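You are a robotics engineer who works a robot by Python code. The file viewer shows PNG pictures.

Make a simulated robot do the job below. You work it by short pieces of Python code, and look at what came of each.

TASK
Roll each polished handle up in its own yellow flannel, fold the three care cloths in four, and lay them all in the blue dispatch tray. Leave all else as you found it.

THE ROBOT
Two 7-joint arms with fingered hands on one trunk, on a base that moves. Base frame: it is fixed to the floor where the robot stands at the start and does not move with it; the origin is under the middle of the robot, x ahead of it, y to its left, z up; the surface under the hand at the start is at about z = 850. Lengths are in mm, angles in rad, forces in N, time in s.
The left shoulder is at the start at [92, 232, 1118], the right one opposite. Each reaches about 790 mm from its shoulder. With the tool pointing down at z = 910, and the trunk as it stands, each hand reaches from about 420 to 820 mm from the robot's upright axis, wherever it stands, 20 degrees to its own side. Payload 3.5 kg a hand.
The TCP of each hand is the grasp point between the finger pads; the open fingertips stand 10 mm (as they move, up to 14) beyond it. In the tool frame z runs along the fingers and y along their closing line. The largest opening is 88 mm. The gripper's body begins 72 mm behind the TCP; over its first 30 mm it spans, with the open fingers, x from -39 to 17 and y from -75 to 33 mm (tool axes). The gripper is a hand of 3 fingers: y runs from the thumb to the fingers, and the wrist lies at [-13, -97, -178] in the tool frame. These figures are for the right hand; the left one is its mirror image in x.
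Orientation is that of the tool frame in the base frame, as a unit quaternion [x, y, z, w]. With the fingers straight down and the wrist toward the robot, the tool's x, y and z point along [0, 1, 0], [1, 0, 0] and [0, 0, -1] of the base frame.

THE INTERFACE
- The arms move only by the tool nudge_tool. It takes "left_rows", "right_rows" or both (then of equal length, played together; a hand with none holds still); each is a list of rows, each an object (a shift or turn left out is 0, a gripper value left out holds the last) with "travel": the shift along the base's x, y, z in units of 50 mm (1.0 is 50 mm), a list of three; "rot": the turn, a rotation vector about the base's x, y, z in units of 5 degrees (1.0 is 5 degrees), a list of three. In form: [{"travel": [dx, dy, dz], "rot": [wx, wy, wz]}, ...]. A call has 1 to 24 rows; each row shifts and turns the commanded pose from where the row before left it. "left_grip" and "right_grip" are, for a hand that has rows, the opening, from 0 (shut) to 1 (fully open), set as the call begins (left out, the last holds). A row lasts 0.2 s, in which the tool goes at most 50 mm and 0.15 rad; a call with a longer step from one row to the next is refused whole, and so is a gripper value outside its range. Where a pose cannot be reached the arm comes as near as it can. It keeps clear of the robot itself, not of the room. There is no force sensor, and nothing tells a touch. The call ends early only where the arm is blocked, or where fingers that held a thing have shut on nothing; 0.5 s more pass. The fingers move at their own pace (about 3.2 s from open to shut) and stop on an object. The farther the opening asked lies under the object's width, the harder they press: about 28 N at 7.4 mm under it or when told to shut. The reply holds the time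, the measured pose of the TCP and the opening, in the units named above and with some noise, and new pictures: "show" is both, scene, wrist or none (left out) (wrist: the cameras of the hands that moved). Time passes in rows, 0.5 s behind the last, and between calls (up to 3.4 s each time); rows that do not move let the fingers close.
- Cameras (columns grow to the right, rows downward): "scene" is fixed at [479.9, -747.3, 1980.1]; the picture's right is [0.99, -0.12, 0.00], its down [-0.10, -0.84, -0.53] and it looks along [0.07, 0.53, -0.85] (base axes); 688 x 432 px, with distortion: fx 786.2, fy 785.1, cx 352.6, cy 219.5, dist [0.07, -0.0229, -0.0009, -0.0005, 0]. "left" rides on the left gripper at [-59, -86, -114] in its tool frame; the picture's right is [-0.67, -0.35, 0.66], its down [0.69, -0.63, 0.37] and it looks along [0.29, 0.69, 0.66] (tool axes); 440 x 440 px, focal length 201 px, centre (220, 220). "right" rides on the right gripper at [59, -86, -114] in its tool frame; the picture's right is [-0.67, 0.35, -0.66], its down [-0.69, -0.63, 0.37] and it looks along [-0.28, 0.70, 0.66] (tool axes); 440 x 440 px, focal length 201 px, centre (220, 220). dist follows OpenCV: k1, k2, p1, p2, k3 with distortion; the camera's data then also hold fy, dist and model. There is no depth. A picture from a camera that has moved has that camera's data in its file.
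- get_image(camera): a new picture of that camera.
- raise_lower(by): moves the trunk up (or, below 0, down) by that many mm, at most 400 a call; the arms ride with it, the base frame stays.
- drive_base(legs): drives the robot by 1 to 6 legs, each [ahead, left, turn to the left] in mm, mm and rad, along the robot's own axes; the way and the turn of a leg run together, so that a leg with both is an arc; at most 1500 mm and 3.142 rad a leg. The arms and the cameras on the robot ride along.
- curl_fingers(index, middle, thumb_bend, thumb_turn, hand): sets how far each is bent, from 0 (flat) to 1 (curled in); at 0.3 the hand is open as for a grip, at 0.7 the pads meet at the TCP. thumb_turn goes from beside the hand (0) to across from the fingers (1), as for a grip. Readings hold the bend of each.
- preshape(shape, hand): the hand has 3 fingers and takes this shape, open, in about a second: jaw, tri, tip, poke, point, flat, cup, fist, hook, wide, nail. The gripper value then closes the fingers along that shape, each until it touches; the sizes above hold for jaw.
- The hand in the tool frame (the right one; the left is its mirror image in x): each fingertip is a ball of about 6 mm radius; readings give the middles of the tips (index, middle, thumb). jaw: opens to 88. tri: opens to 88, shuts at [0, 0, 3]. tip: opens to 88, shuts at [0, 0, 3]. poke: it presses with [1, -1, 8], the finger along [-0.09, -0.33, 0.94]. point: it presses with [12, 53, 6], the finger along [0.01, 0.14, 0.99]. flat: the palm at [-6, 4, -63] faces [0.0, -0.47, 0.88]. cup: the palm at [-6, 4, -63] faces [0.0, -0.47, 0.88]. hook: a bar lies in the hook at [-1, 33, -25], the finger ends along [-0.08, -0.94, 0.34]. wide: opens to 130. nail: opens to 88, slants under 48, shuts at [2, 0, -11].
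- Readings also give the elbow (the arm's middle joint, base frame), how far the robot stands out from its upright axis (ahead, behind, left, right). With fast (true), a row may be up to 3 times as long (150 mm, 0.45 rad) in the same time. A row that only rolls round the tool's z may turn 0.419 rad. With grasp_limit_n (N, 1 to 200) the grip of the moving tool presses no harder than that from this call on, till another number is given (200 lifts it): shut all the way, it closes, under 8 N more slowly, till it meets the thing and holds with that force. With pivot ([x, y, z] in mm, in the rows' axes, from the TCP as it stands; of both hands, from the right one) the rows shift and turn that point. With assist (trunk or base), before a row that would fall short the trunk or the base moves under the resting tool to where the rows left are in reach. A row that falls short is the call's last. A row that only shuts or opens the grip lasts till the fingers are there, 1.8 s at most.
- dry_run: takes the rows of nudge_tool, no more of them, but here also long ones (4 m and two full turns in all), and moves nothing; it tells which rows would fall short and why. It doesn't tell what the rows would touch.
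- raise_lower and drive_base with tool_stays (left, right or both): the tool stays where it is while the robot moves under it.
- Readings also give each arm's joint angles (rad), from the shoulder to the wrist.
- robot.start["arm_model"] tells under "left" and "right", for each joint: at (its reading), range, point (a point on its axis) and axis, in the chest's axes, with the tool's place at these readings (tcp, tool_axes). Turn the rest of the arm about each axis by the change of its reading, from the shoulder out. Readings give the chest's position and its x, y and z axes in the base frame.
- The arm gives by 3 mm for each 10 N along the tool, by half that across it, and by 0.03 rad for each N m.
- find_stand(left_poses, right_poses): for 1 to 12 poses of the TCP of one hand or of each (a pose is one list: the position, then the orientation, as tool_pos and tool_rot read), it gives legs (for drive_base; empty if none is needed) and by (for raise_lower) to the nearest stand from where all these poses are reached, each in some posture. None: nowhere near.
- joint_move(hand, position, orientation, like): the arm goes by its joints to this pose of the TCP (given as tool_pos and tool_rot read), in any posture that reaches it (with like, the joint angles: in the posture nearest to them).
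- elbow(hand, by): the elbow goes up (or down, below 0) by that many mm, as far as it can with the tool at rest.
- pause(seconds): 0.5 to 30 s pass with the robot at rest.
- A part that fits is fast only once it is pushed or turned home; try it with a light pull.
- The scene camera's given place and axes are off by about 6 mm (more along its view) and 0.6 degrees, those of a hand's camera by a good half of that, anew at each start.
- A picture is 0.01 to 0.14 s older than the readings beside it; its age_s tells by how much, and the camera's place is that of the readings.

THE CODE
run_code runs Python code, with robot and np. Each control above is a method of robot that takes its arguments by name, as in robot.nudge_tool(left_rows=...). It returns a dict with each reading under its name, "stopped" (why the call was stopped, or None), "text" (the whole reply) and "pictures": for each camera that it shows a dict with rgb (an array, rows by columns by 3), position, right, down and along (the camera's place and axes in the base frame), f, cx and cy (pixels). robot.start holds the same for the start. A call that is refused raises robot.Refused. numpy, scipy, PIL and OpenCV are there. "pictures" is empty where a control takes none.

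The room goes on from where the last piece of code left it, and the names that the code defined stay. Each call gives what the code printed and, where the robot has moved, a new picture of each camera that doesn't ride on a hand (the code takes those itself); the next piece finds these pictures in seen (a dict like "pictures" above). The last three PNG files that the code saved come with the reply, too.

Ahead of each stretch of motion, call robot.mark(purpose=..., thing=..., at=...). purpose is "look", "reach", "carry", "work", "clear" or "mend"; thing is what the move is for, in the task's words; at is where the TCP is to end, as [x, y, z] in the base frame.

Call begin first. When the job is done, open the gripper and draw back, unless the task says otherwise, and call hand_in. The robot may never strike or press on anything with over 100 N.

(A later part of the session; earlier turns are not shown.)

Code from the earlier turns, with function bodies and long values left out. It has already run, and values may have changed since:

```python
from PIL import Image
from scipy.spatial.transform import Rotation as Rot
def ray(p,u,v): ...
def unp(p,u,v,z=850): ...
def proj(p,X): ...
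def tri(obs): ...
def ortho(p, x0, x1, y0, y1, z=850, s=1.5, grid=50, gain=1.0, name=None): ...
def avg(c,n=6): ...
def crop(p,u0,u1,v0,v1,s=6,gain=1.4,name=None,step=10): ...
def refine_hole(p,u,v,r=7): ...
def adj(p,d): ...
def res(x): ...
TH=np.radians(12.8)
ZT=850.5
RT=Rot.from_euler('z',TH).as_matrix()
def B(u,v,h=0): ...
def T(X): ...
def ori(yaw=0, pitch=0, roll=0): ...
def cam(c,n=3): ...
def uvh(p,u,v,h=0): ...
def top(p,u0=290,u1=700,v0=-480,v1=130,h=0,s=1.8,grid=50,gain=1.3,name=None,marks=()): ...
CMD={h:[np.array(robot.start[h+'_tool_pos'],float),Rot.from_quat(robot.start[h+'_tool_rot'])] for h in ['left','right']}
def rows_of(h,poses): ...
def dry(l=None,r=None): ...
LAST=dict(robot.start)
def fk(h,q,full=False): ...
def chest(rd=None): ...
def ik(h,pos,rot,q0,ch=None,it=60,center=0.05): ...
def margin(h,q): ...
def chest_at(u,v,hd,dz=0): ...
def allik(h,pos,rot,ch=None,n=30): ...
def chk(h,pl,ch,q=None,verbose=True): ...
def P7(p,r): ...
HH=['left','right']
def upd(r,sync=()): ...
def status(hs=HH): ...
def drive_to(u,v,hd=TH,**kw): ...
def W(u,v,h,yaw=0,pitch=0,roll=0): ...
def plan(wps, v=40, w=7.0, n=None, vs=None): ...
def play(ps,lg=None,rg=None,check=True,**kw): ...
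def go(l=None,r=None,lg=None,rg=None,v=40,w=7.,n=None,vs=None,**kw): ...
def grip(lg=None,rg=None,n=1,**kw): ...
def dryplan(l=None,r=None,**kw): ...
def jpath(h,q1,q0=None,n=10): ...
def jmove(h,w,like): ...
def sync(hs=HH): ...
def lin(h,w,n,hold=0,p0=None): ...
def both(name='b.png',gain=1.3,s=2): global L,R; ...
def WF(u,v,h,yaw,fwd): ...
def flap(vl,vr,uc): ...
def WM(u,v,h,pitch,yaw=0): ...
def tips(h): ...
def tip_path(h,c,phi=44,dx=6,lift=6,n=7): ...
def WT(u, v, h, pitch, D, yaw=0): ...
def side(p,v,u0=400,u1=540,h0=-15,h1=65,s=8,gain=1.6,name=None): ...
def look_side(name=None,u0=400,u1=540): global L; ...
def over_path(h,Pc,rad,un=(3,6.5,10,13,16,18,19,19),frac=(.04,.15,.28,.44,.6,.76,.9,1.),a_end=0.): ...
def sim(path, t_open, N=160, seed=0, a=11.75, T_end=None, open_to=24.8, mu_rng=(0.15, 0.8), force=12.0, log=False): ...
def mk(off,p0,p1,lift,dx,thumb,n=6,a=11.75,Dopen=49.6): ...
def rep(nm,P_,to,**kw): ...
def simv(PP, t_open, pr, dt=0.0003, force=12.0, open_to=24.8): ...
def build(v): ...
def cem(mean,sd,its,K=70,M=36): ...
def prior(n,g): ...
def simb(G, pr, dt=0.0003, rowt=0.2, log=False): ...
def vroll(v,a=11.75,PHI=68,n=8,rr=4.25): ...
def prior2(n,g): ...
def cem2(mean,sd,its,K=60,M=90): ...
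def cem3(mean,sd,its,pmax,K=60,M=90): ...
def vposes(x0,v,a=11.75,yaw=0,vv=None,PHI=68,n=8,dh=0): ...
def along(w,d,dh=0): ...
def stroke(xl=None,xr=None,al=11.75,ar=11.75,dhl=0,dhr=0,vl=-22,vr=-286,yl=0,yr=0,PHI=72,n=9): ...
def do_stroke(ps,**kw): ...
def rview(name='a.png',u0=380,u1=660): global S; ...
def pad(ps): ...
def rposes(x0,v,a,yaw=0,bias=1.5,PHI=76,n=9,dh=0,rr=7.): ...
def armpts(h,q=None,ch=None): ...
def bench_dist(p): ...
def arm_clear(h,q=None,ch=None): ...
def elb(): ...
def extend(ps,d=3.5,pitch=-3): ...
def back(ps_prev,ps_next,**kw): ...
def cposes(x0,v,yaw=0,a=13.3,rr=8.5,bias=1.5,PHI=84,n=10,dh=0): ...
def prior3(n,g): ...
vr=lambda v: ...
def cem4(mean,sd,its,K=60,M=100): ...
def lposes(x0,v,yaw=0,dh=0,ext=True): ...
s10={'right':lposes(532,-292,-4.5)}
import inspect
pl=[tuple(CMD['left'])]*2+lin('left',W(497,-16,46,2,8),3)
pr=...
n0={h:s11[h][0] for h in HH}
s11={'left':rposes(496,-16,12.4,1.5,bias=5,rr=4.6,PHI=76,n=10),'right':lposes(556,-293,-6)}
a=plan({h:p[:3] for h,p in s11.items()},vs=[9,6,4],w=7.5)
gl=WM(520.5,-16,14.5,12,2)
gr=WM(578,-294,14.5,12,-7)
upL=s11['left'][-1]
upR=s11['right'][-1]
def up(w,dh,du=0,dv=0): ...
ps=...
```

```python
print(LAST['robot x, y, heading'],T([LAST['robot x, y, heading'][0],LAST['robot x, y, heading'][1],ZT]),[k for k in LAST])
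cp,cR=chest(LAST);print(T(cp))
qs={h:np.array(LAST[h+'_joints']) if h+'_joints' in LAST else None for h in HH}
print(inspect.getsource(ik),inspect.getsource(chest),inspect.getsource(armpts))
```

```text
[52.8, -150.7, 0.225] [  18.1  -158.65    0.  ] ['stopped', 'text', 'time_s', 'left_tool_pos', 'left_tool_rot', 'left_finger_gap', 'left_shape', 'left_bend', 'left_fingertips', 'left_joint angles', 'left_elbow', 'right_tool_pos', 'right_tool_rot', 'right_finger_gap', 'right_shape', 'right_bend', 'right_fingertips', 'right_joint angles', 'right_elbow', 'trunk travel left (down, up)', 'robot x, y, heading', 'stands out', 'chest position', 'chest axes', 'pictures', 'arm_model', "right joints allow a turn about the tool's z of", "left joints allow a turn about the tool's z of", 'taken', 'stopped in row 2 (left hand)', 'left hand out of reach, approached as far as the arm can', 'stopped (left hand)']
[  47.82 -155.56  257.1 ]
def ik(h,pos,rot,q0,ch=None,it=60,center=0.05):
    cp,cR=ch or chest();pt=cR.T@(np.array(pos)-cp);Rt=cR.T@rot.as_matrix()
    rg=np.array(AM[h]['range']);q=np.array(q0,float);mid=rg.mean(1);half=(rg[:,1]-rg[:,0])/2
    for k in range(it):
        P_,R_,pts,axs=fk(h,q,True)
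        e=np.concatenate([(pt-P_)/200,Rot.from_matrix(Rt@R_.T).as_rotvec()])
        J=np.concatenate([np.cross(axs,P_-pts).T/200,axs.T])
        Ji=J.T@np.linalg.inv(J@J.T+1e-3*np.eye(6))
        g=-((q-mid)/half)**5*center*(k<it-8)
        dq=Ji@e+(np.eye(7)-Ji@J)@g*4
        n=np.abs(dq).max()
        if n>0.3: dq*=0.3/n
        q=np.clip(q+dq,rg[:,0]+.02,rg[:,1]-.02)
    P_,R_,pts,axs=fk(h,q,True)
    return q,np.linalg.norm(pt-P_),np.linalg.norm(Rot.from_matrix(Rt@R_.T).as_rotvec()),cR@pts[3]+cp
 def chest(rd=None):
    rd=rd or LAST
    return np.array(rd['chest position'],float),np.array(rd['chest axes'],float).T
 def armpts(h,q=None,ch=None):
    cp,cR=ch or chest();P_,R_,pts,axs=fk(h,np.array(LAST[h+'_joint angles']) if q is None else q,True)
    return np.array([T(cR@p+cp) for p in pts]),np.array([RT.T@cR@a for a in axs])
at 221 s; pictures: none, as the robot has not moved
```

```python
def Q(h): return np.array(LAST[h+'_joint angles'])
def maxu(h,v,hh,pitch,ch,yaw=0):
    q=Q(h);best=None
    for u in range(700,960,5):
        q,e,a,el=ik(h,B(u,v,hh),ori(yaw,pitch),q,ch,it=40)
        if e<1 and a<0.01 and q[3]>0.35: best=(u,round(float(margin(h,q).min()),2),round(float(q[3]),2))
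        elif best: break
    return best
print(LAST['stands out'])
for bv in (-158,-120,-90):
    ch=chest_at(65,bv,TH,5)
    for p in (20,28):
        print(bv,p,'L',maxu('left',-48,22,p,ch),'R',maxu('right',-92,22,p,ch))
```

```text
[610.0, 260.0, 490.0, 470.0]
-158 20 L (875, 0.44, 0.48) R (810, 0.39, 0.42)
-158 28 L (890, 0.37, 0.41) R (820, 0.38, 0.46)
-120 20 L (870, 0.34, 0.37) R (830, 0.39, 0.43)
-120 28 L (880, 0.4, 0.44) R (840, 0.44, 0.47)
-90 20 L (860, 0.37, 0.41) R (845, 0.35, 0.38)
-90 28 L (870, 0.43, 0.46) R (855, 0.4, 0.44)
at 221 s; pictures: none, as the robot has not moved
```

```python
gl=WM(521,-16,14.3,12,2);gr=WM(574.5,-294,14.3,12,-9)
go(l=[gl],r=[gr],v=12)
grip(0,0,n=6,grasp_limit_n=18)
status()
```

```text
left uvh [518.9 -15.7  19.1] err [-1.4  0.4  1.9] rot err [ 0.1  0.  -0. ] gap 9.2 bend [0.65, 0.64, 0.66, 1.0] 
     tips [[527.8, -25.8, 16.8], [531.1, -5.8, 17.5], [498.0, -13.5, 11.8]] q [1.548, 1.063, -1.581, 2.248, 0.977, -1.632, 2.304]
right uvh [ 572.5 -294.3   20. ] err [-1.3 -0.4  2.8] rot err [0.  0.2 0.1] gap 19.7 bend [0.59, 0.6, 0.57, 1.0] 
     tips [[591.0, -290.7, 19.7], [588.2, -306.0, 19.3], [552.2, -290.8, 12.5]] q [1.524, 0.977, -1.494, 2.03, 1.056, -1.651, 2.264]
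at 225 s; pictures: scene
```

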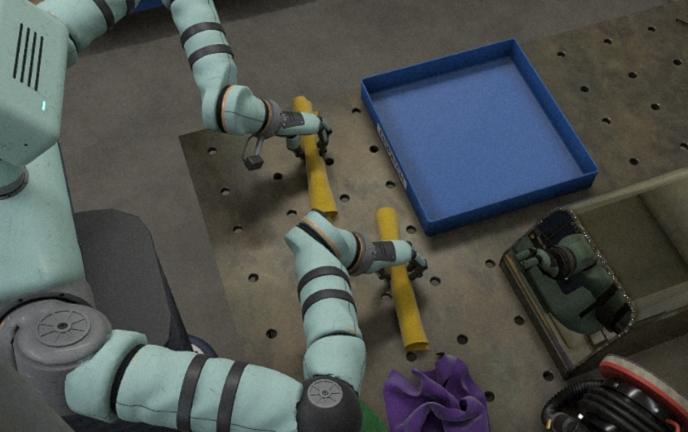

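```python
rview('a.png');both('b.png')
```

```text
at 230 s; pictures: a.png, b.png
```

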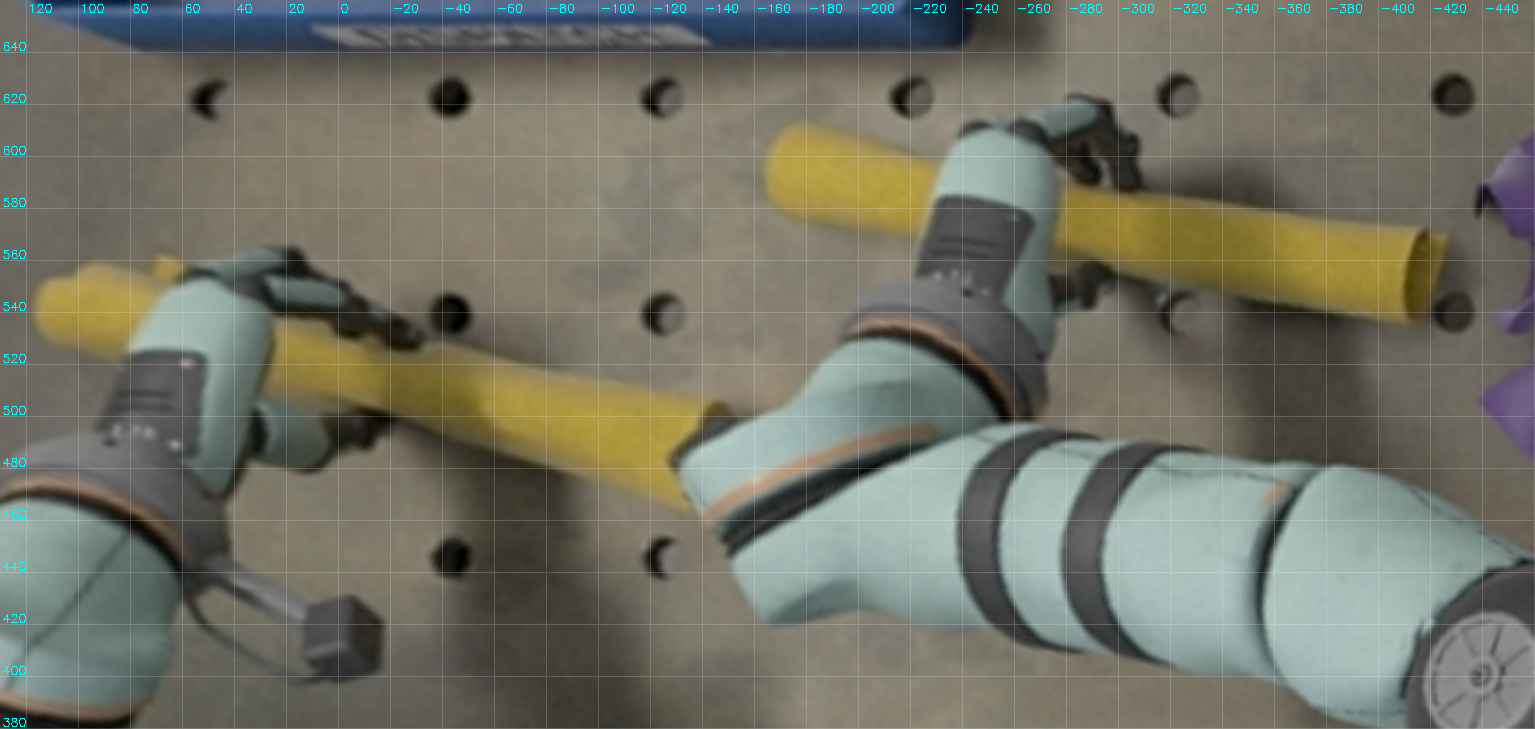

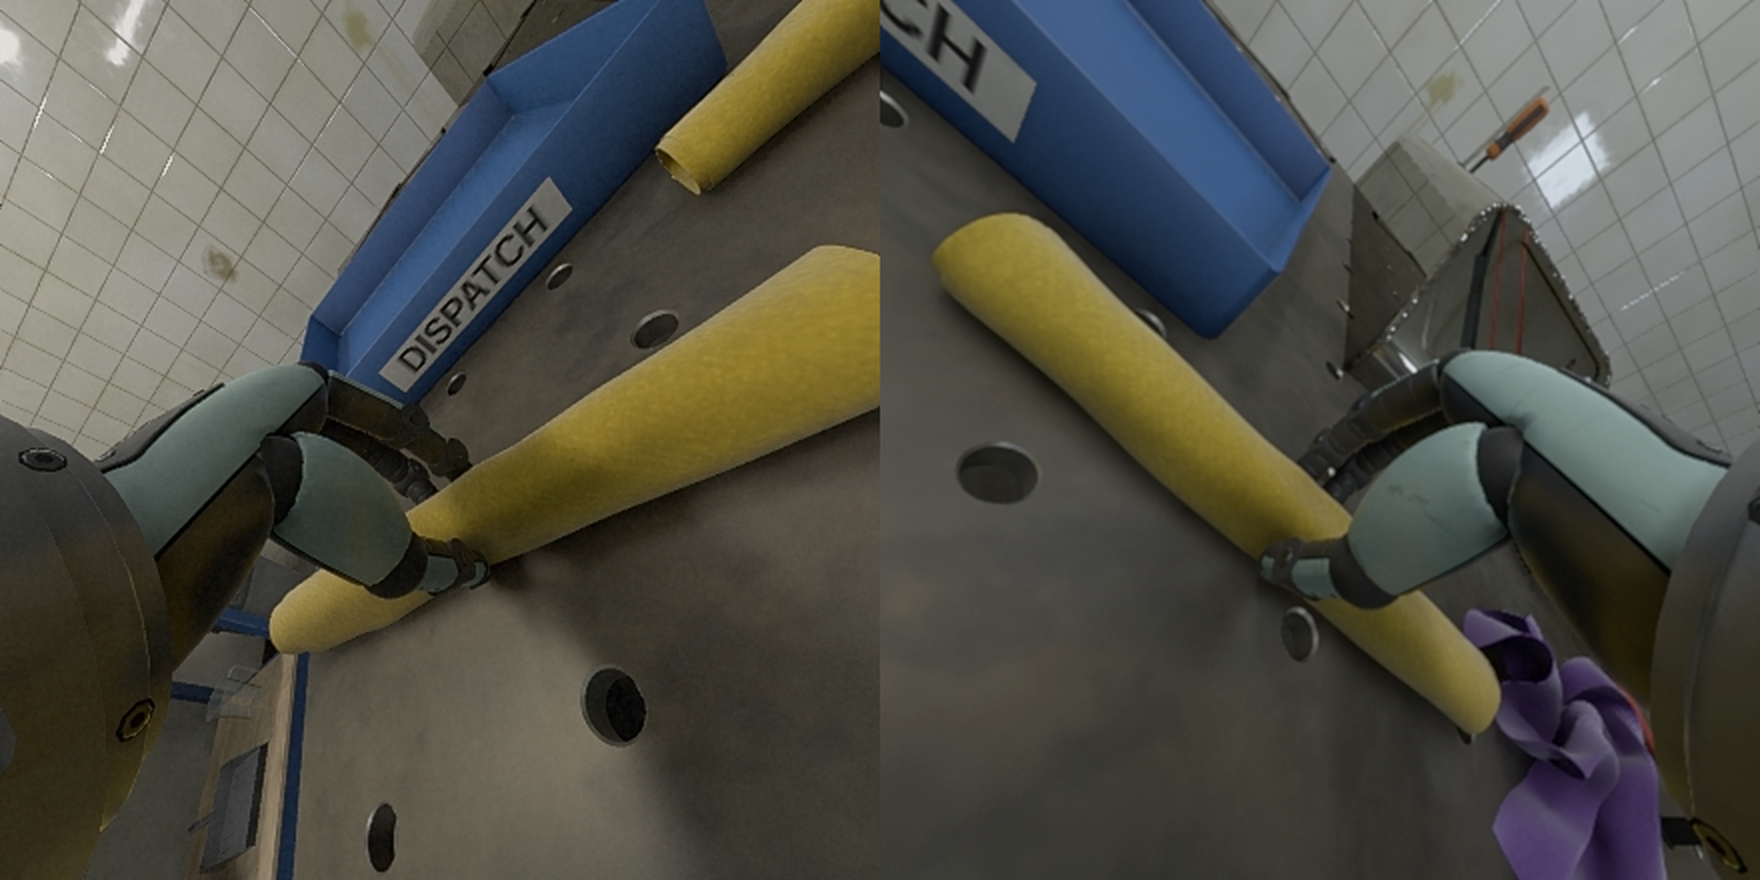

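```python
robot.mark(purpose='carry',thing='rolled flannels with handles to the blue dispatch tray',at=B(878,-50,22).tolist())
go(l=[up(gl,15),WM(530,-16,95,14,6)],r=[up(gr,15),WM(578,-300,95,14,-6)],vs=[7,20])
status();both('b.png')
```

```text
left uvh [528.8 -15.7  97.9] err [-0.5  0.3 -0. ] rot err [-0.  0. -0.] gap 7.3 bend [0.64, 0.65, 0.6, 1.0] 
     tips [[540.4, -17.6, 95.9], [539.3, -5.9, 96.7], [508.1, -17.1, 88.5]] q [1.712, 1.114, -1.487, 2.283, 1.246, -1.766, 2.335]
right uvh [ 575.7 -300.3   99. ] err [-1.6 -0.4  1.1] rot err [-0.1  0.5 -0.1] gap 18.6 bend [0.61, 0.61, 0.6, 1.0] 
     tips [[591.8, -295.9, 99.1], [590.3, -310.7, 98.6], [556.1, -299.7, 91.8]] q [1.662, 1.096, -1.424, 2.108, 1.211, -1.649, 2.149]
at 232 s; pictures: scene, b.png
```

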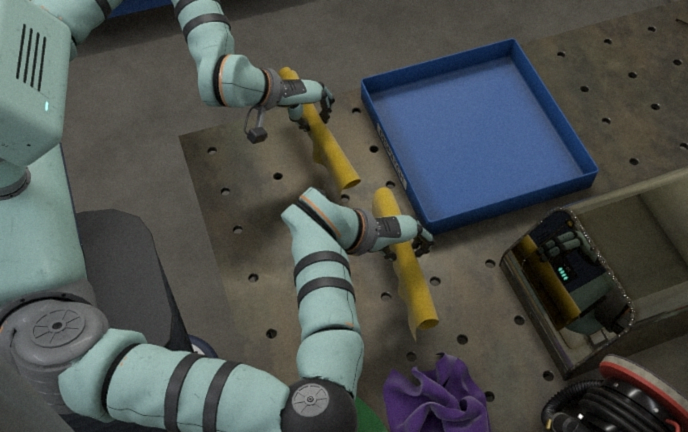

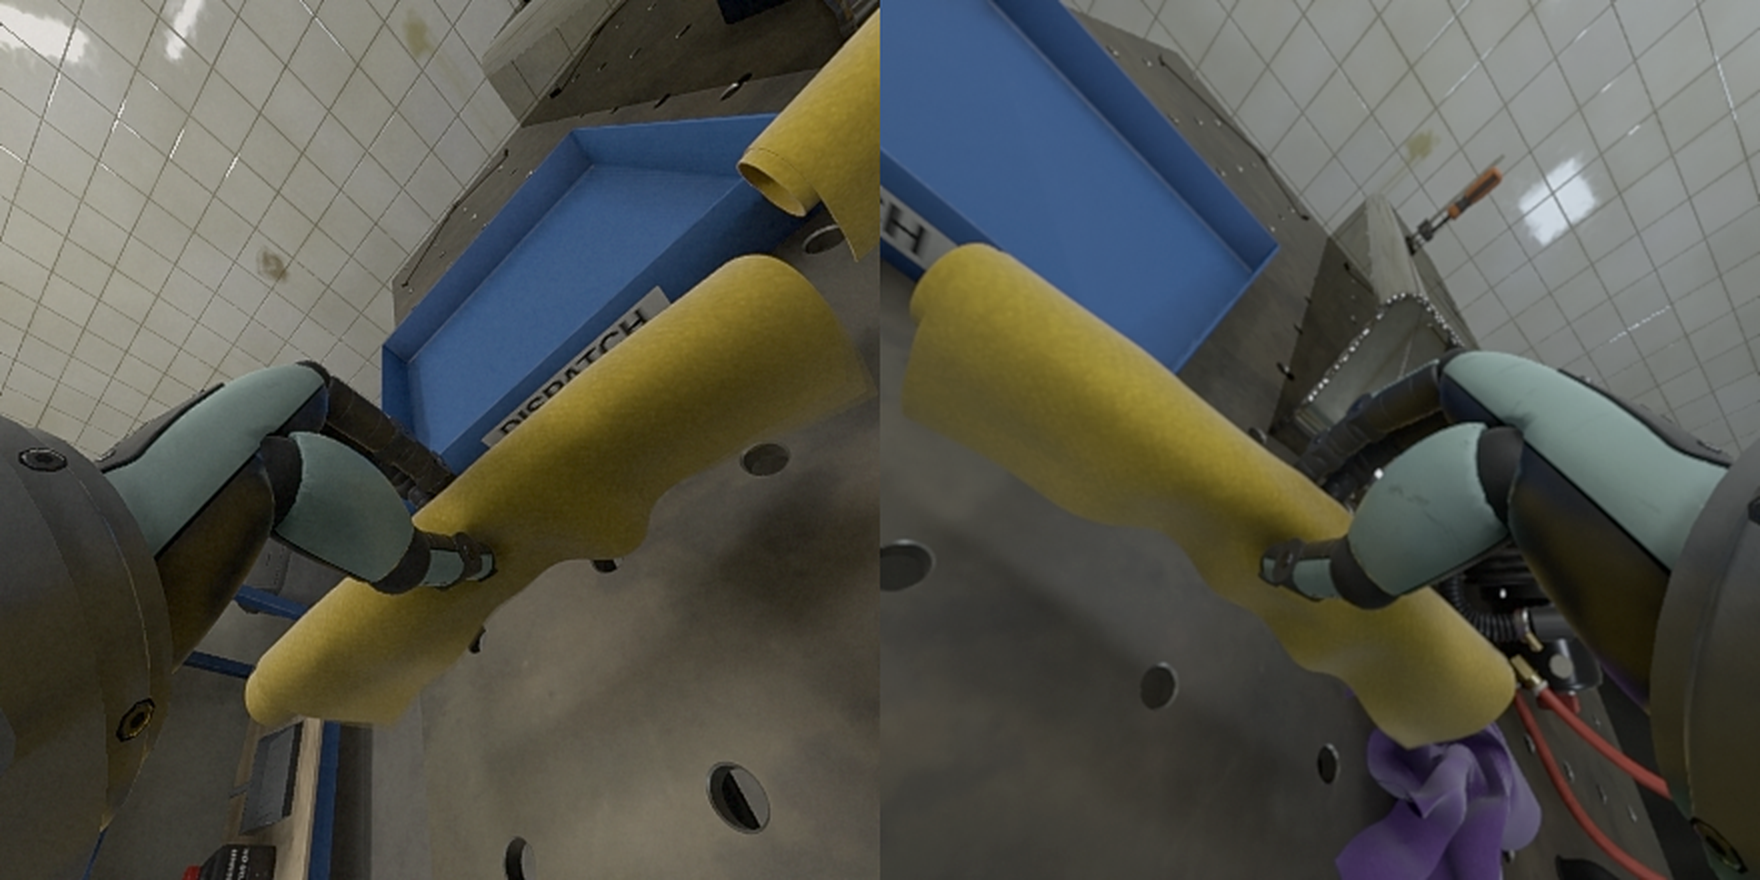

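```python
r=drive_to(65,-135);print(r['stopped'])
r=upd(robot.raise_lower(by=-60,tool_stays='both'),HH);print(r['stopped'],LAST['trunk travel left (down, up)'],T(chest()[0]))
status();elb()
ch=chest()
for p in (20,26):
    print(p,'L',maxu('left',-48,22,p,ch),maxu('left',-48,60,p,ch),maxu('left',-48,110,p,ch),'R',maxu('right',-92,22,p,ch),maxu('right',-92,60,p,ch))
S=cam('scene');top(S,450,980,-460,150,h=90,s=2,grid=50,name='a.png');both('b.png')
```

```text
None
None [-126.0, 328.0] [ 121.21 -132.24  190.1 ]
left uvh [573.8   7.   99.1] err [0. 0. 0.] rot err [0. 0. 0.] gap 7.4 bend [0.64, 0.65, 0.6, 1.0] 
     tips [[585.5, 5.1, 97.1], [584.4, 16.9, 97.9], [554.0, 5.4, 90.0]] q [1.953, 1.218, -1.382, 2.375, 1.532, -1.881, 2.346]
right uvh [ 621.5 -277.3   99.5] err [0. 0. 0.] rot err [0. 0. 0.] gap 18.5 bend [0.62, 0.61, 0.6, 1.0] 
     tips [[637.0, -272.8, 99.0], [637.0, -287.9, 100.9], [601.9, -276.7, 92.2]] q [1.873, 1.201, -1.326, 2.206, 1.456, -1.785, 2.161]
elbows [array([400., 289., 286.]), array([ 407., -553.,  270.])] [239, 227]
20 L (900, 0.41, 0.45) (900, 0.45, 0.49) (900, 0.41, 0.45) R (855, 0.45, 0.48) (860, 0.37, 0.41)
26 L (910, 0.45, 0.49) (915, 0.4, 0.43) (915, 0.39, 0.42) R (870, 0.37, 0.4) (870, 0.44, 0.47)
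at 244 s; pictures: scene, a.png, b.png
```

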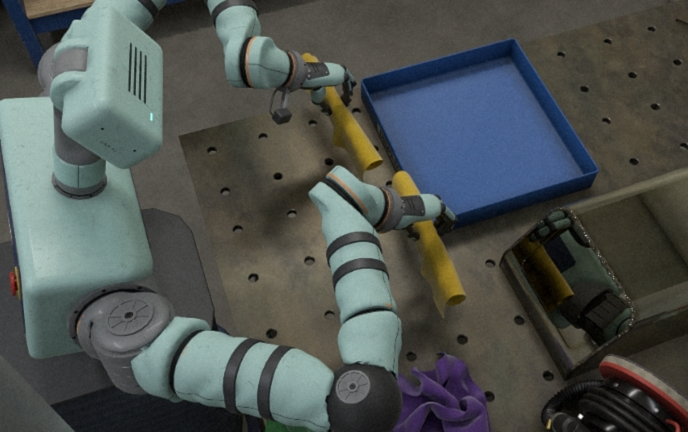

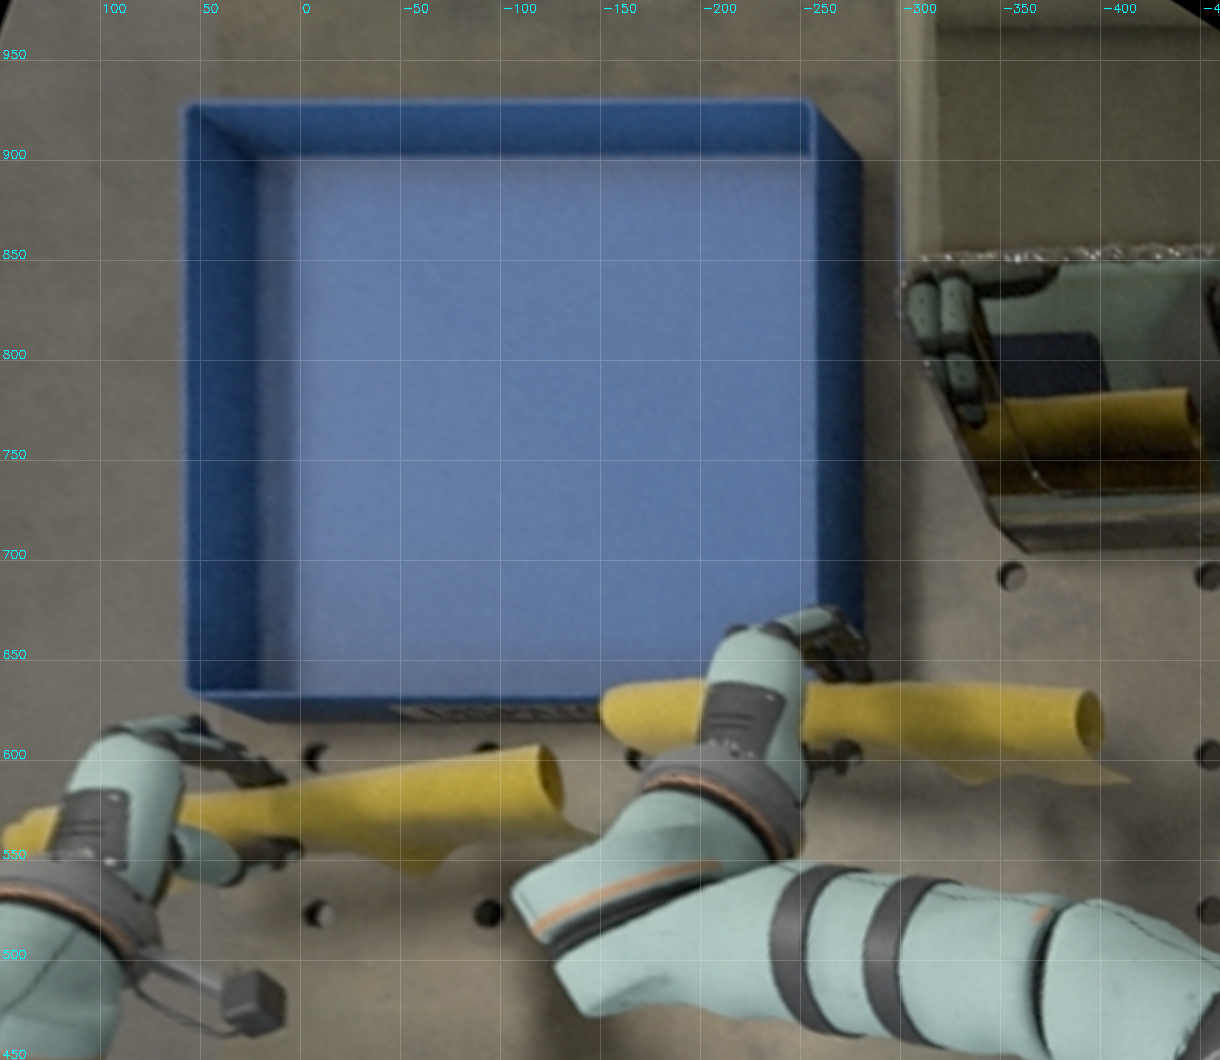

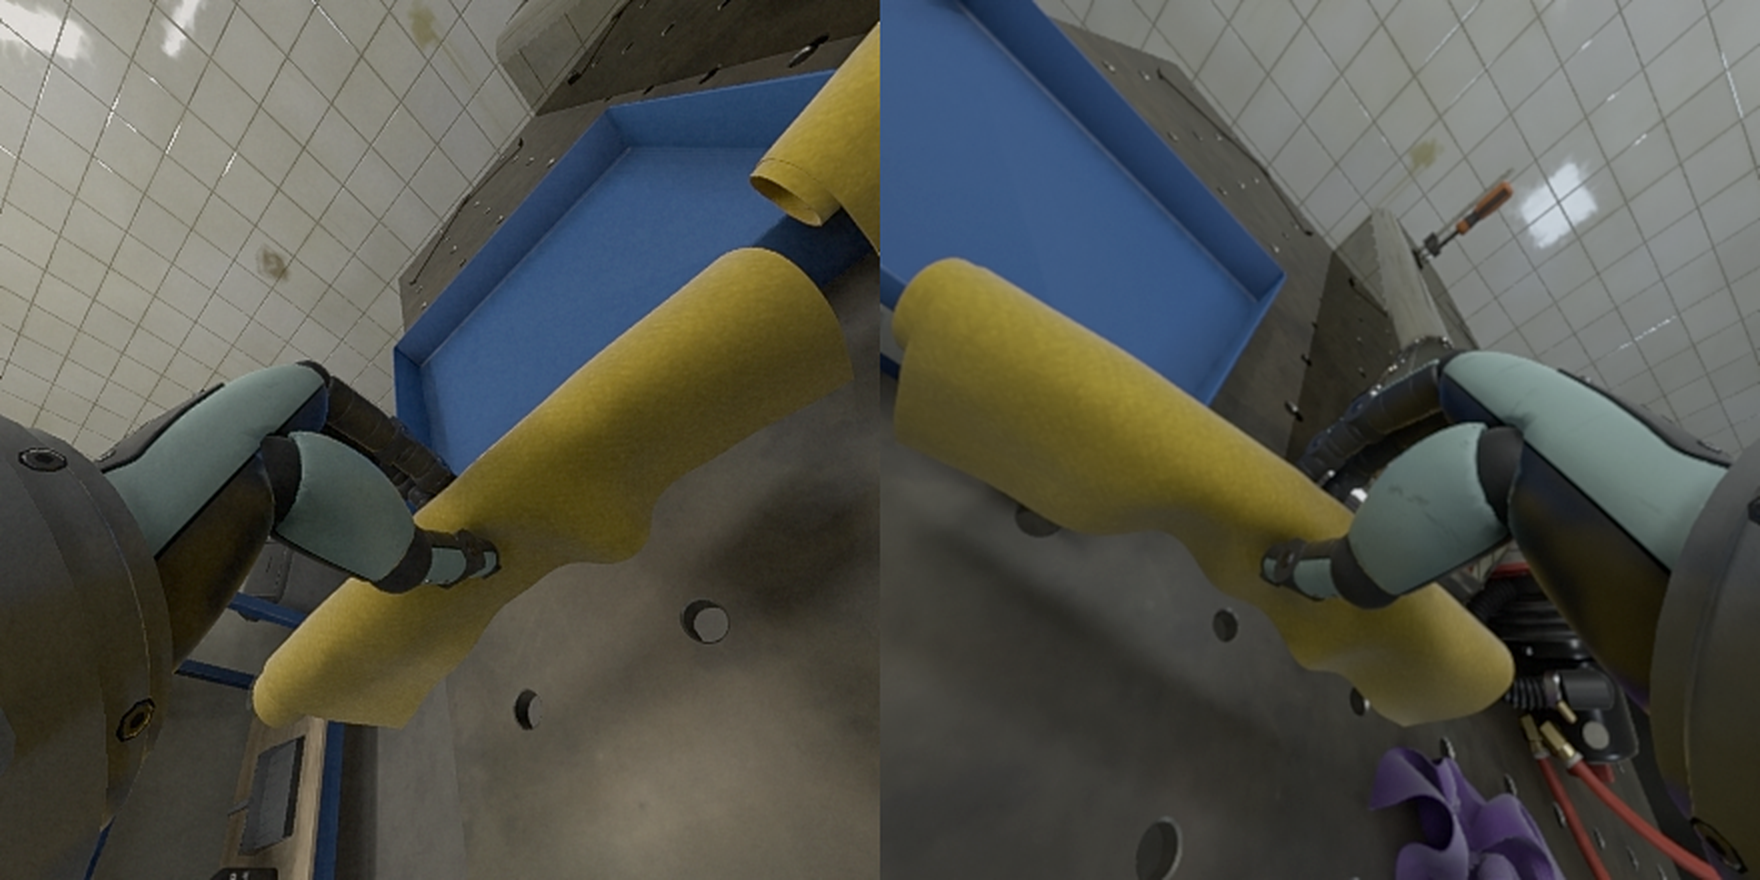

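```python
wl=[WM(660,5,122,17,4),WM(800,-40,118,22,1),WM(903,-60,85,25,0),WM(908,-60,56,25,0),WM(892,-60,34,24,0),WM(874,-60,18.5,22,0)]
dryplan(l=wl,vs=[35,40,35,14,10,8])
go(l=wl,vs=[35,40,35,14,10,8])
status();S=cam('scene');top(S,620,980,-300,150,h=15,s=3,grid=20,name='a.png');both('b.png')
```

```text
19 rows: ['every row is in reach', 'left fingertips at the last pose, as now bent (base frame): [[877.0, 135.0, 870.0], [875.0, 146.0, 871.0], [848.0, 130.0, 859.0]]']
left uvh [874.6 -60.8  24.9] err [ 1.7 -0.8  3.6] rot err [ 0.  -0.2  0. ] gap 7.7 bend [0.62, 0.64, 0.61, 1.0] 
     tips [[887.2, -64.4, 24.2], [886.6, -52.0, 26.2], [857.4, -63.0, 13.2]] q [1.761, 0.52, -1.36, 0.883, 0.942, -0.949, 1.403]
right uvh [ 621.6 -278.2   98.2] err [ 0.1 -0.9 -1.3] rot err [0. 0. 0.] gap 18.5 bend [0.62, 0.61, 0.6, 1.0] 
     tips [[637.1, -273.8, 97.7], [637.1, -288.9, 99.6], [602.0, -277.6, 90.9]] q [1.871, 1.201, -1.328, 2.208, 1.454, -1.784, 2.161]
at 253 s; pictures: scene, a.png, b.png
```

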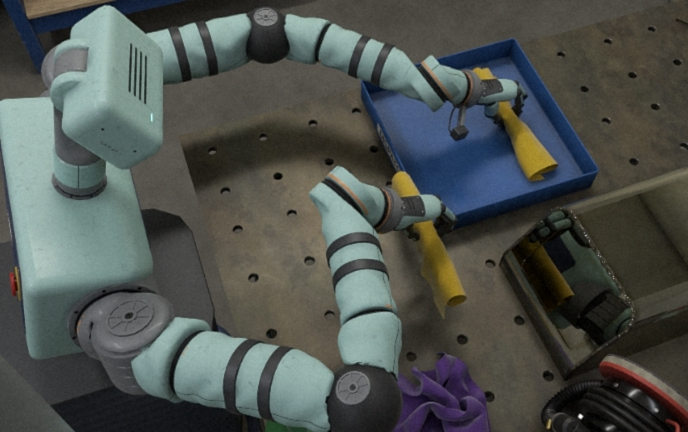

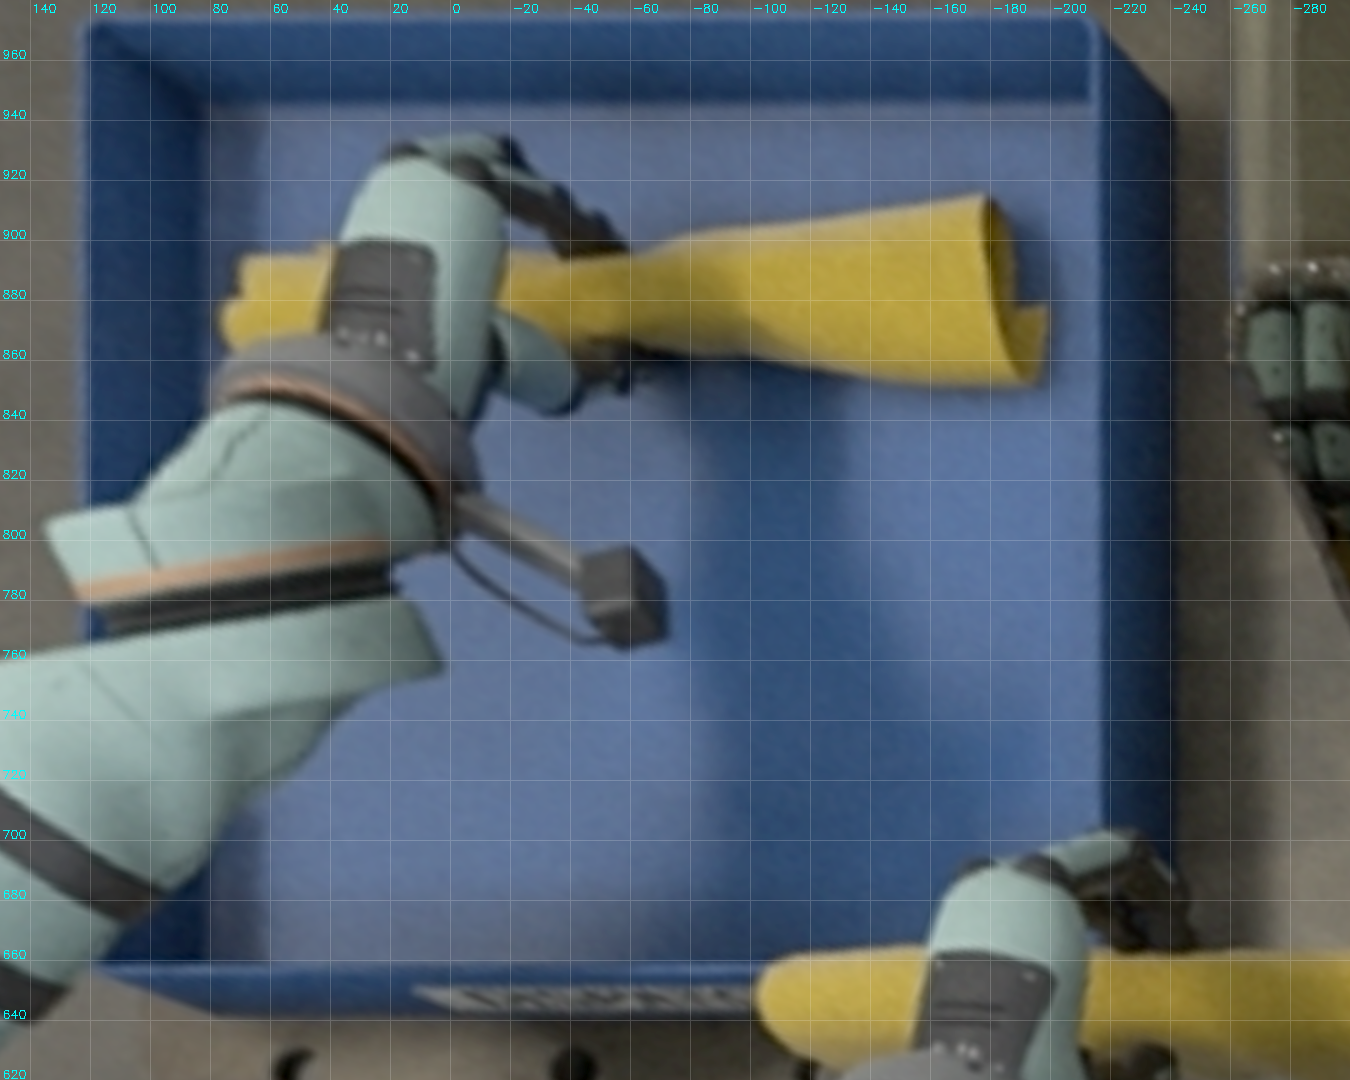

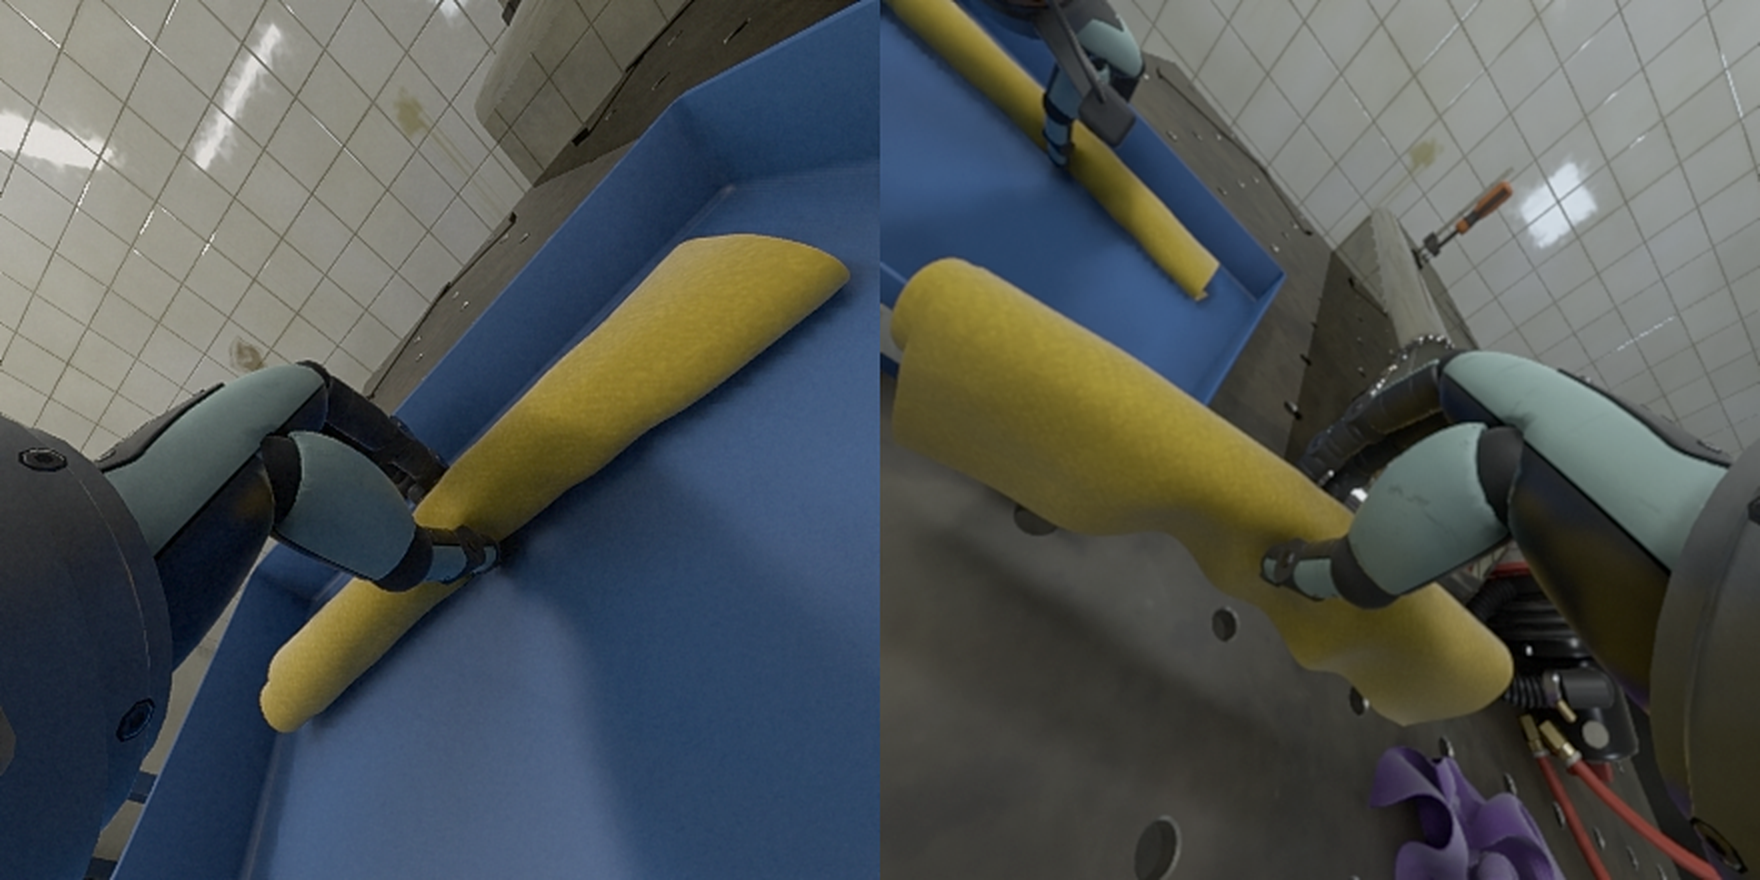

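```python
robot.mark(purpose='clear',thing='rolled flannel 1',at=B(560,70,170).tolist())
w0=tuple(CMD['left'])
play({'left':[up(w0,1),up(w0,2.5),up(w0,4),up(w0,5)]},lg=36)
wl=[WM(866,-60,52,22,0),WM(800,-30,110,20,-5),W(660,50,160,-25,14),W(560,70,170,-45,10)]
dryplan(l=wl,vs=[14,30,42,42])
go(l=wl,vs=[14,30,42,42])
status();elb();S=cam('scene');top(S,620,980,-300,150,h=15,s=3,grid=20,name='a.png');both('b.png')
Image.fromarray(robot.start['pictures']['scene']['rgb']).resize((1376,864),Image.LANCZOS).save('c.png') if robot.start.get('pictures') and 'scene' in robot.start['pictures'] else None
```

```text
14 rows: ['every row is in reach', 'left fingertips at the last pose, as now bent (base frame): [[549.0, 175.0, 1021.0], [557.0, 187.0, 1021.0], [511.0, 205.0, 1013.0]]']
left uvh [560.5  70.3 168.7] err [ 0.5  0.3 -1.3] rot err [-0.  -0.1 -0. ] gap 37.0 bend [0.54, 0.54, 0.53, 1.0] 
     tips [[573.7, 49.1, 170.0], [583.7, 59.2, 170.4], [543.5, 87.0, 162.1]] q [1.744, 1.703, -1.065, 2.147, 2.135, -1.026, 0.426]
right uvh [ 621.8 -277.2   98.5] err [ 0.3  0.1 -1. ] rot err [-0.1 -0.1 -0. ] gap 18.4 bend [0.62, 0.61, 0.6, 1.0] 
     tips [[637.4, -272.7, 98.0], [637.3, -287.8, 99.9], [602.3, -276.5, 91.2]] q [1.873, 1.201, -1.326, 2.204, 1.456, -1.784, 2.157]
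elbows [array([279., 374., 282.]), array([ 408., -553.,  268.])] [251, 227]
at 258 s; pictures: scene, a.png, b.png, c.png
```

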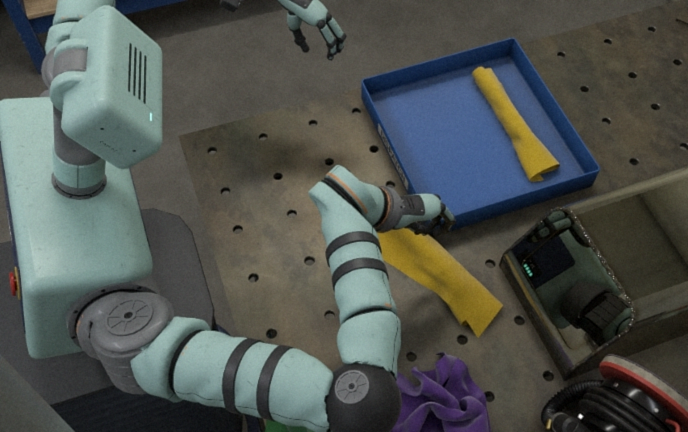

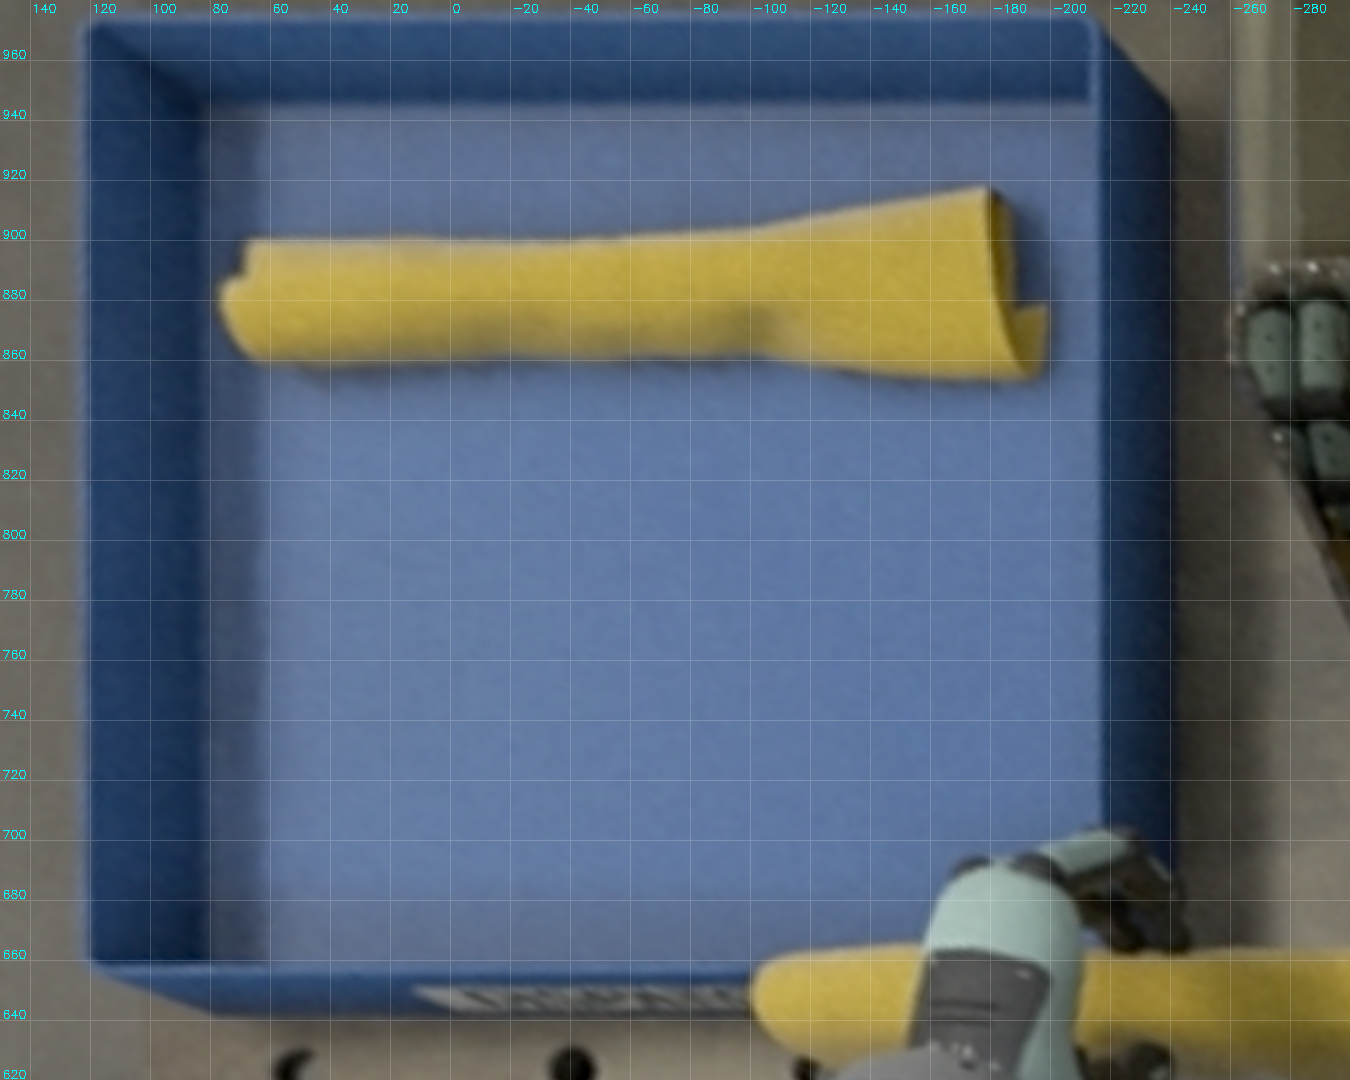

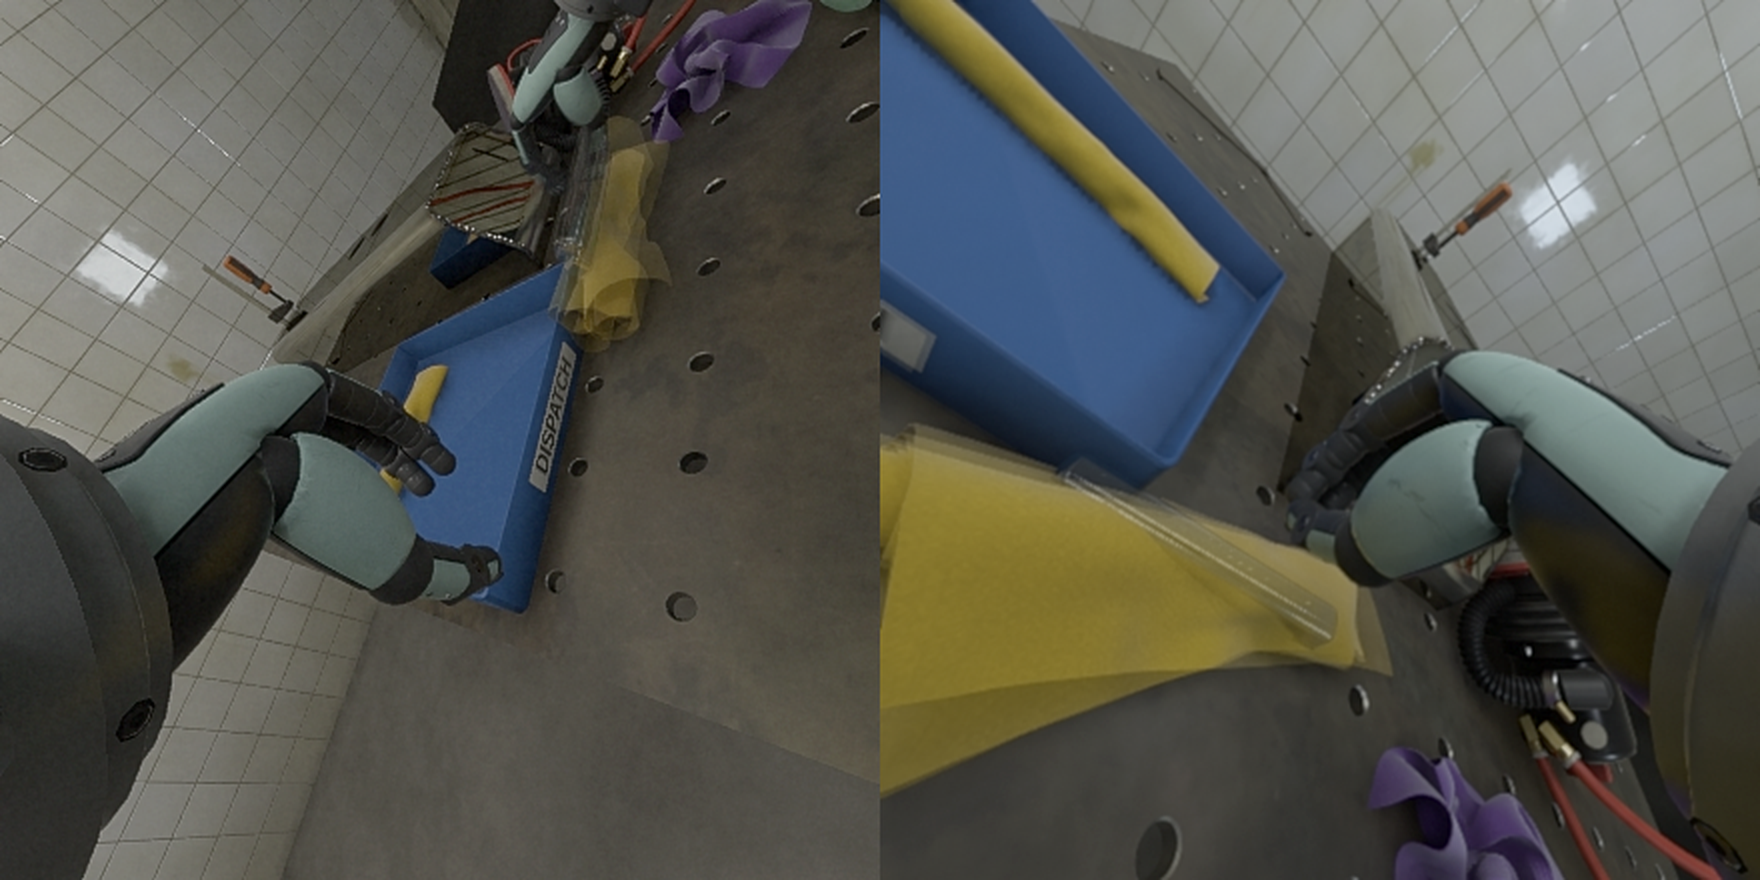

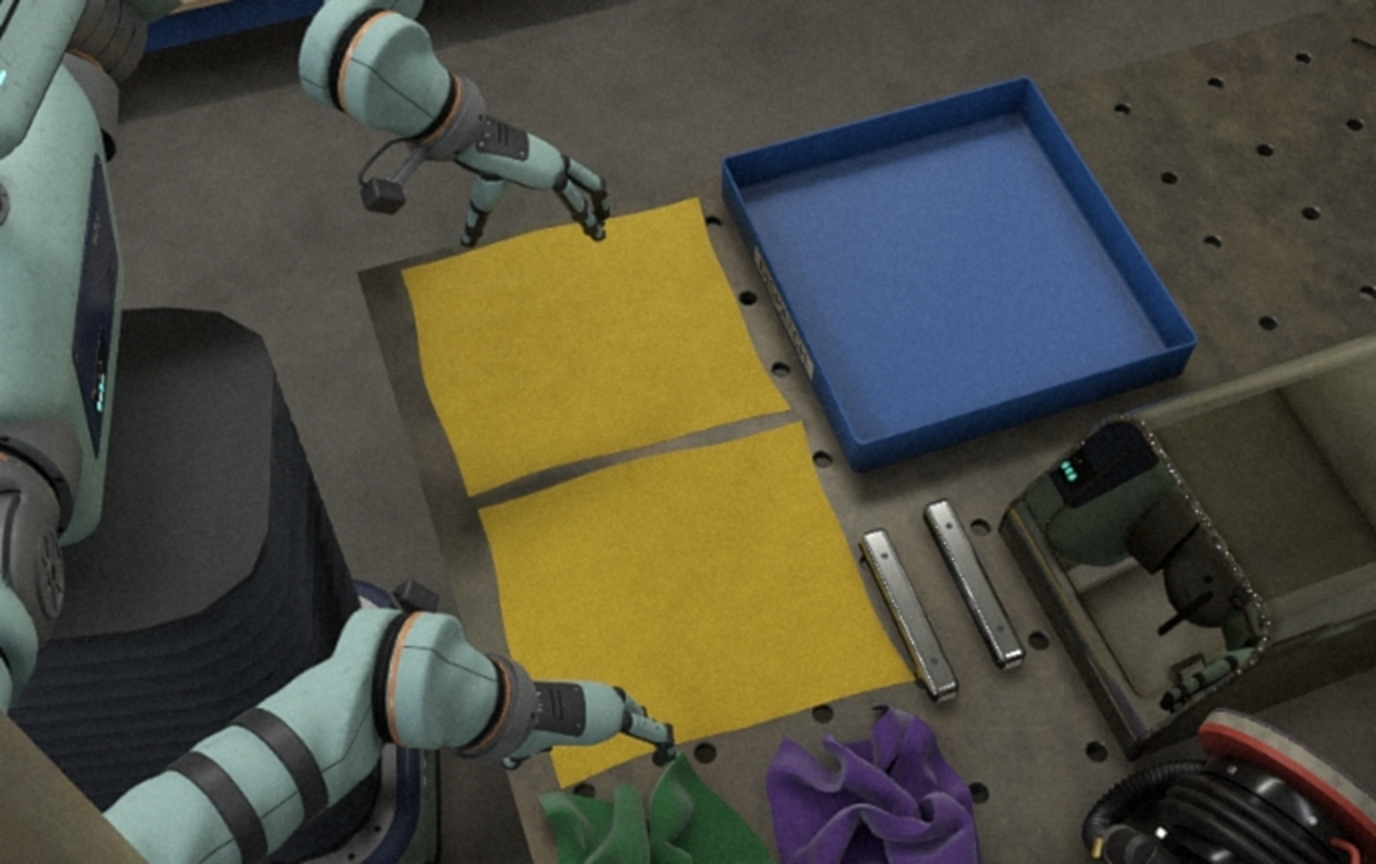

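```python
r=upd(robot.dry_run(right_rows=[{'travel':[0,0,0]}]));print(r['text'])
S=cam('scene');top(S,400,800,-480,0,h=10,s=2.6,grid=20,name='a.png');both('b.png');Image.fromarray(S['rgb']).resize((1376,864),Image.LANCZOS).save('c.png')
```

```text
every row is in reach
right fingertips at the last pose, as now bent (base frame): [[676.0, -127.0, 948.0], [679.0, -140.0, 948.0], [662.0, -133.0, 945.0]]
at 259 s; pictures: scene, a.png, b.png, c.png
```

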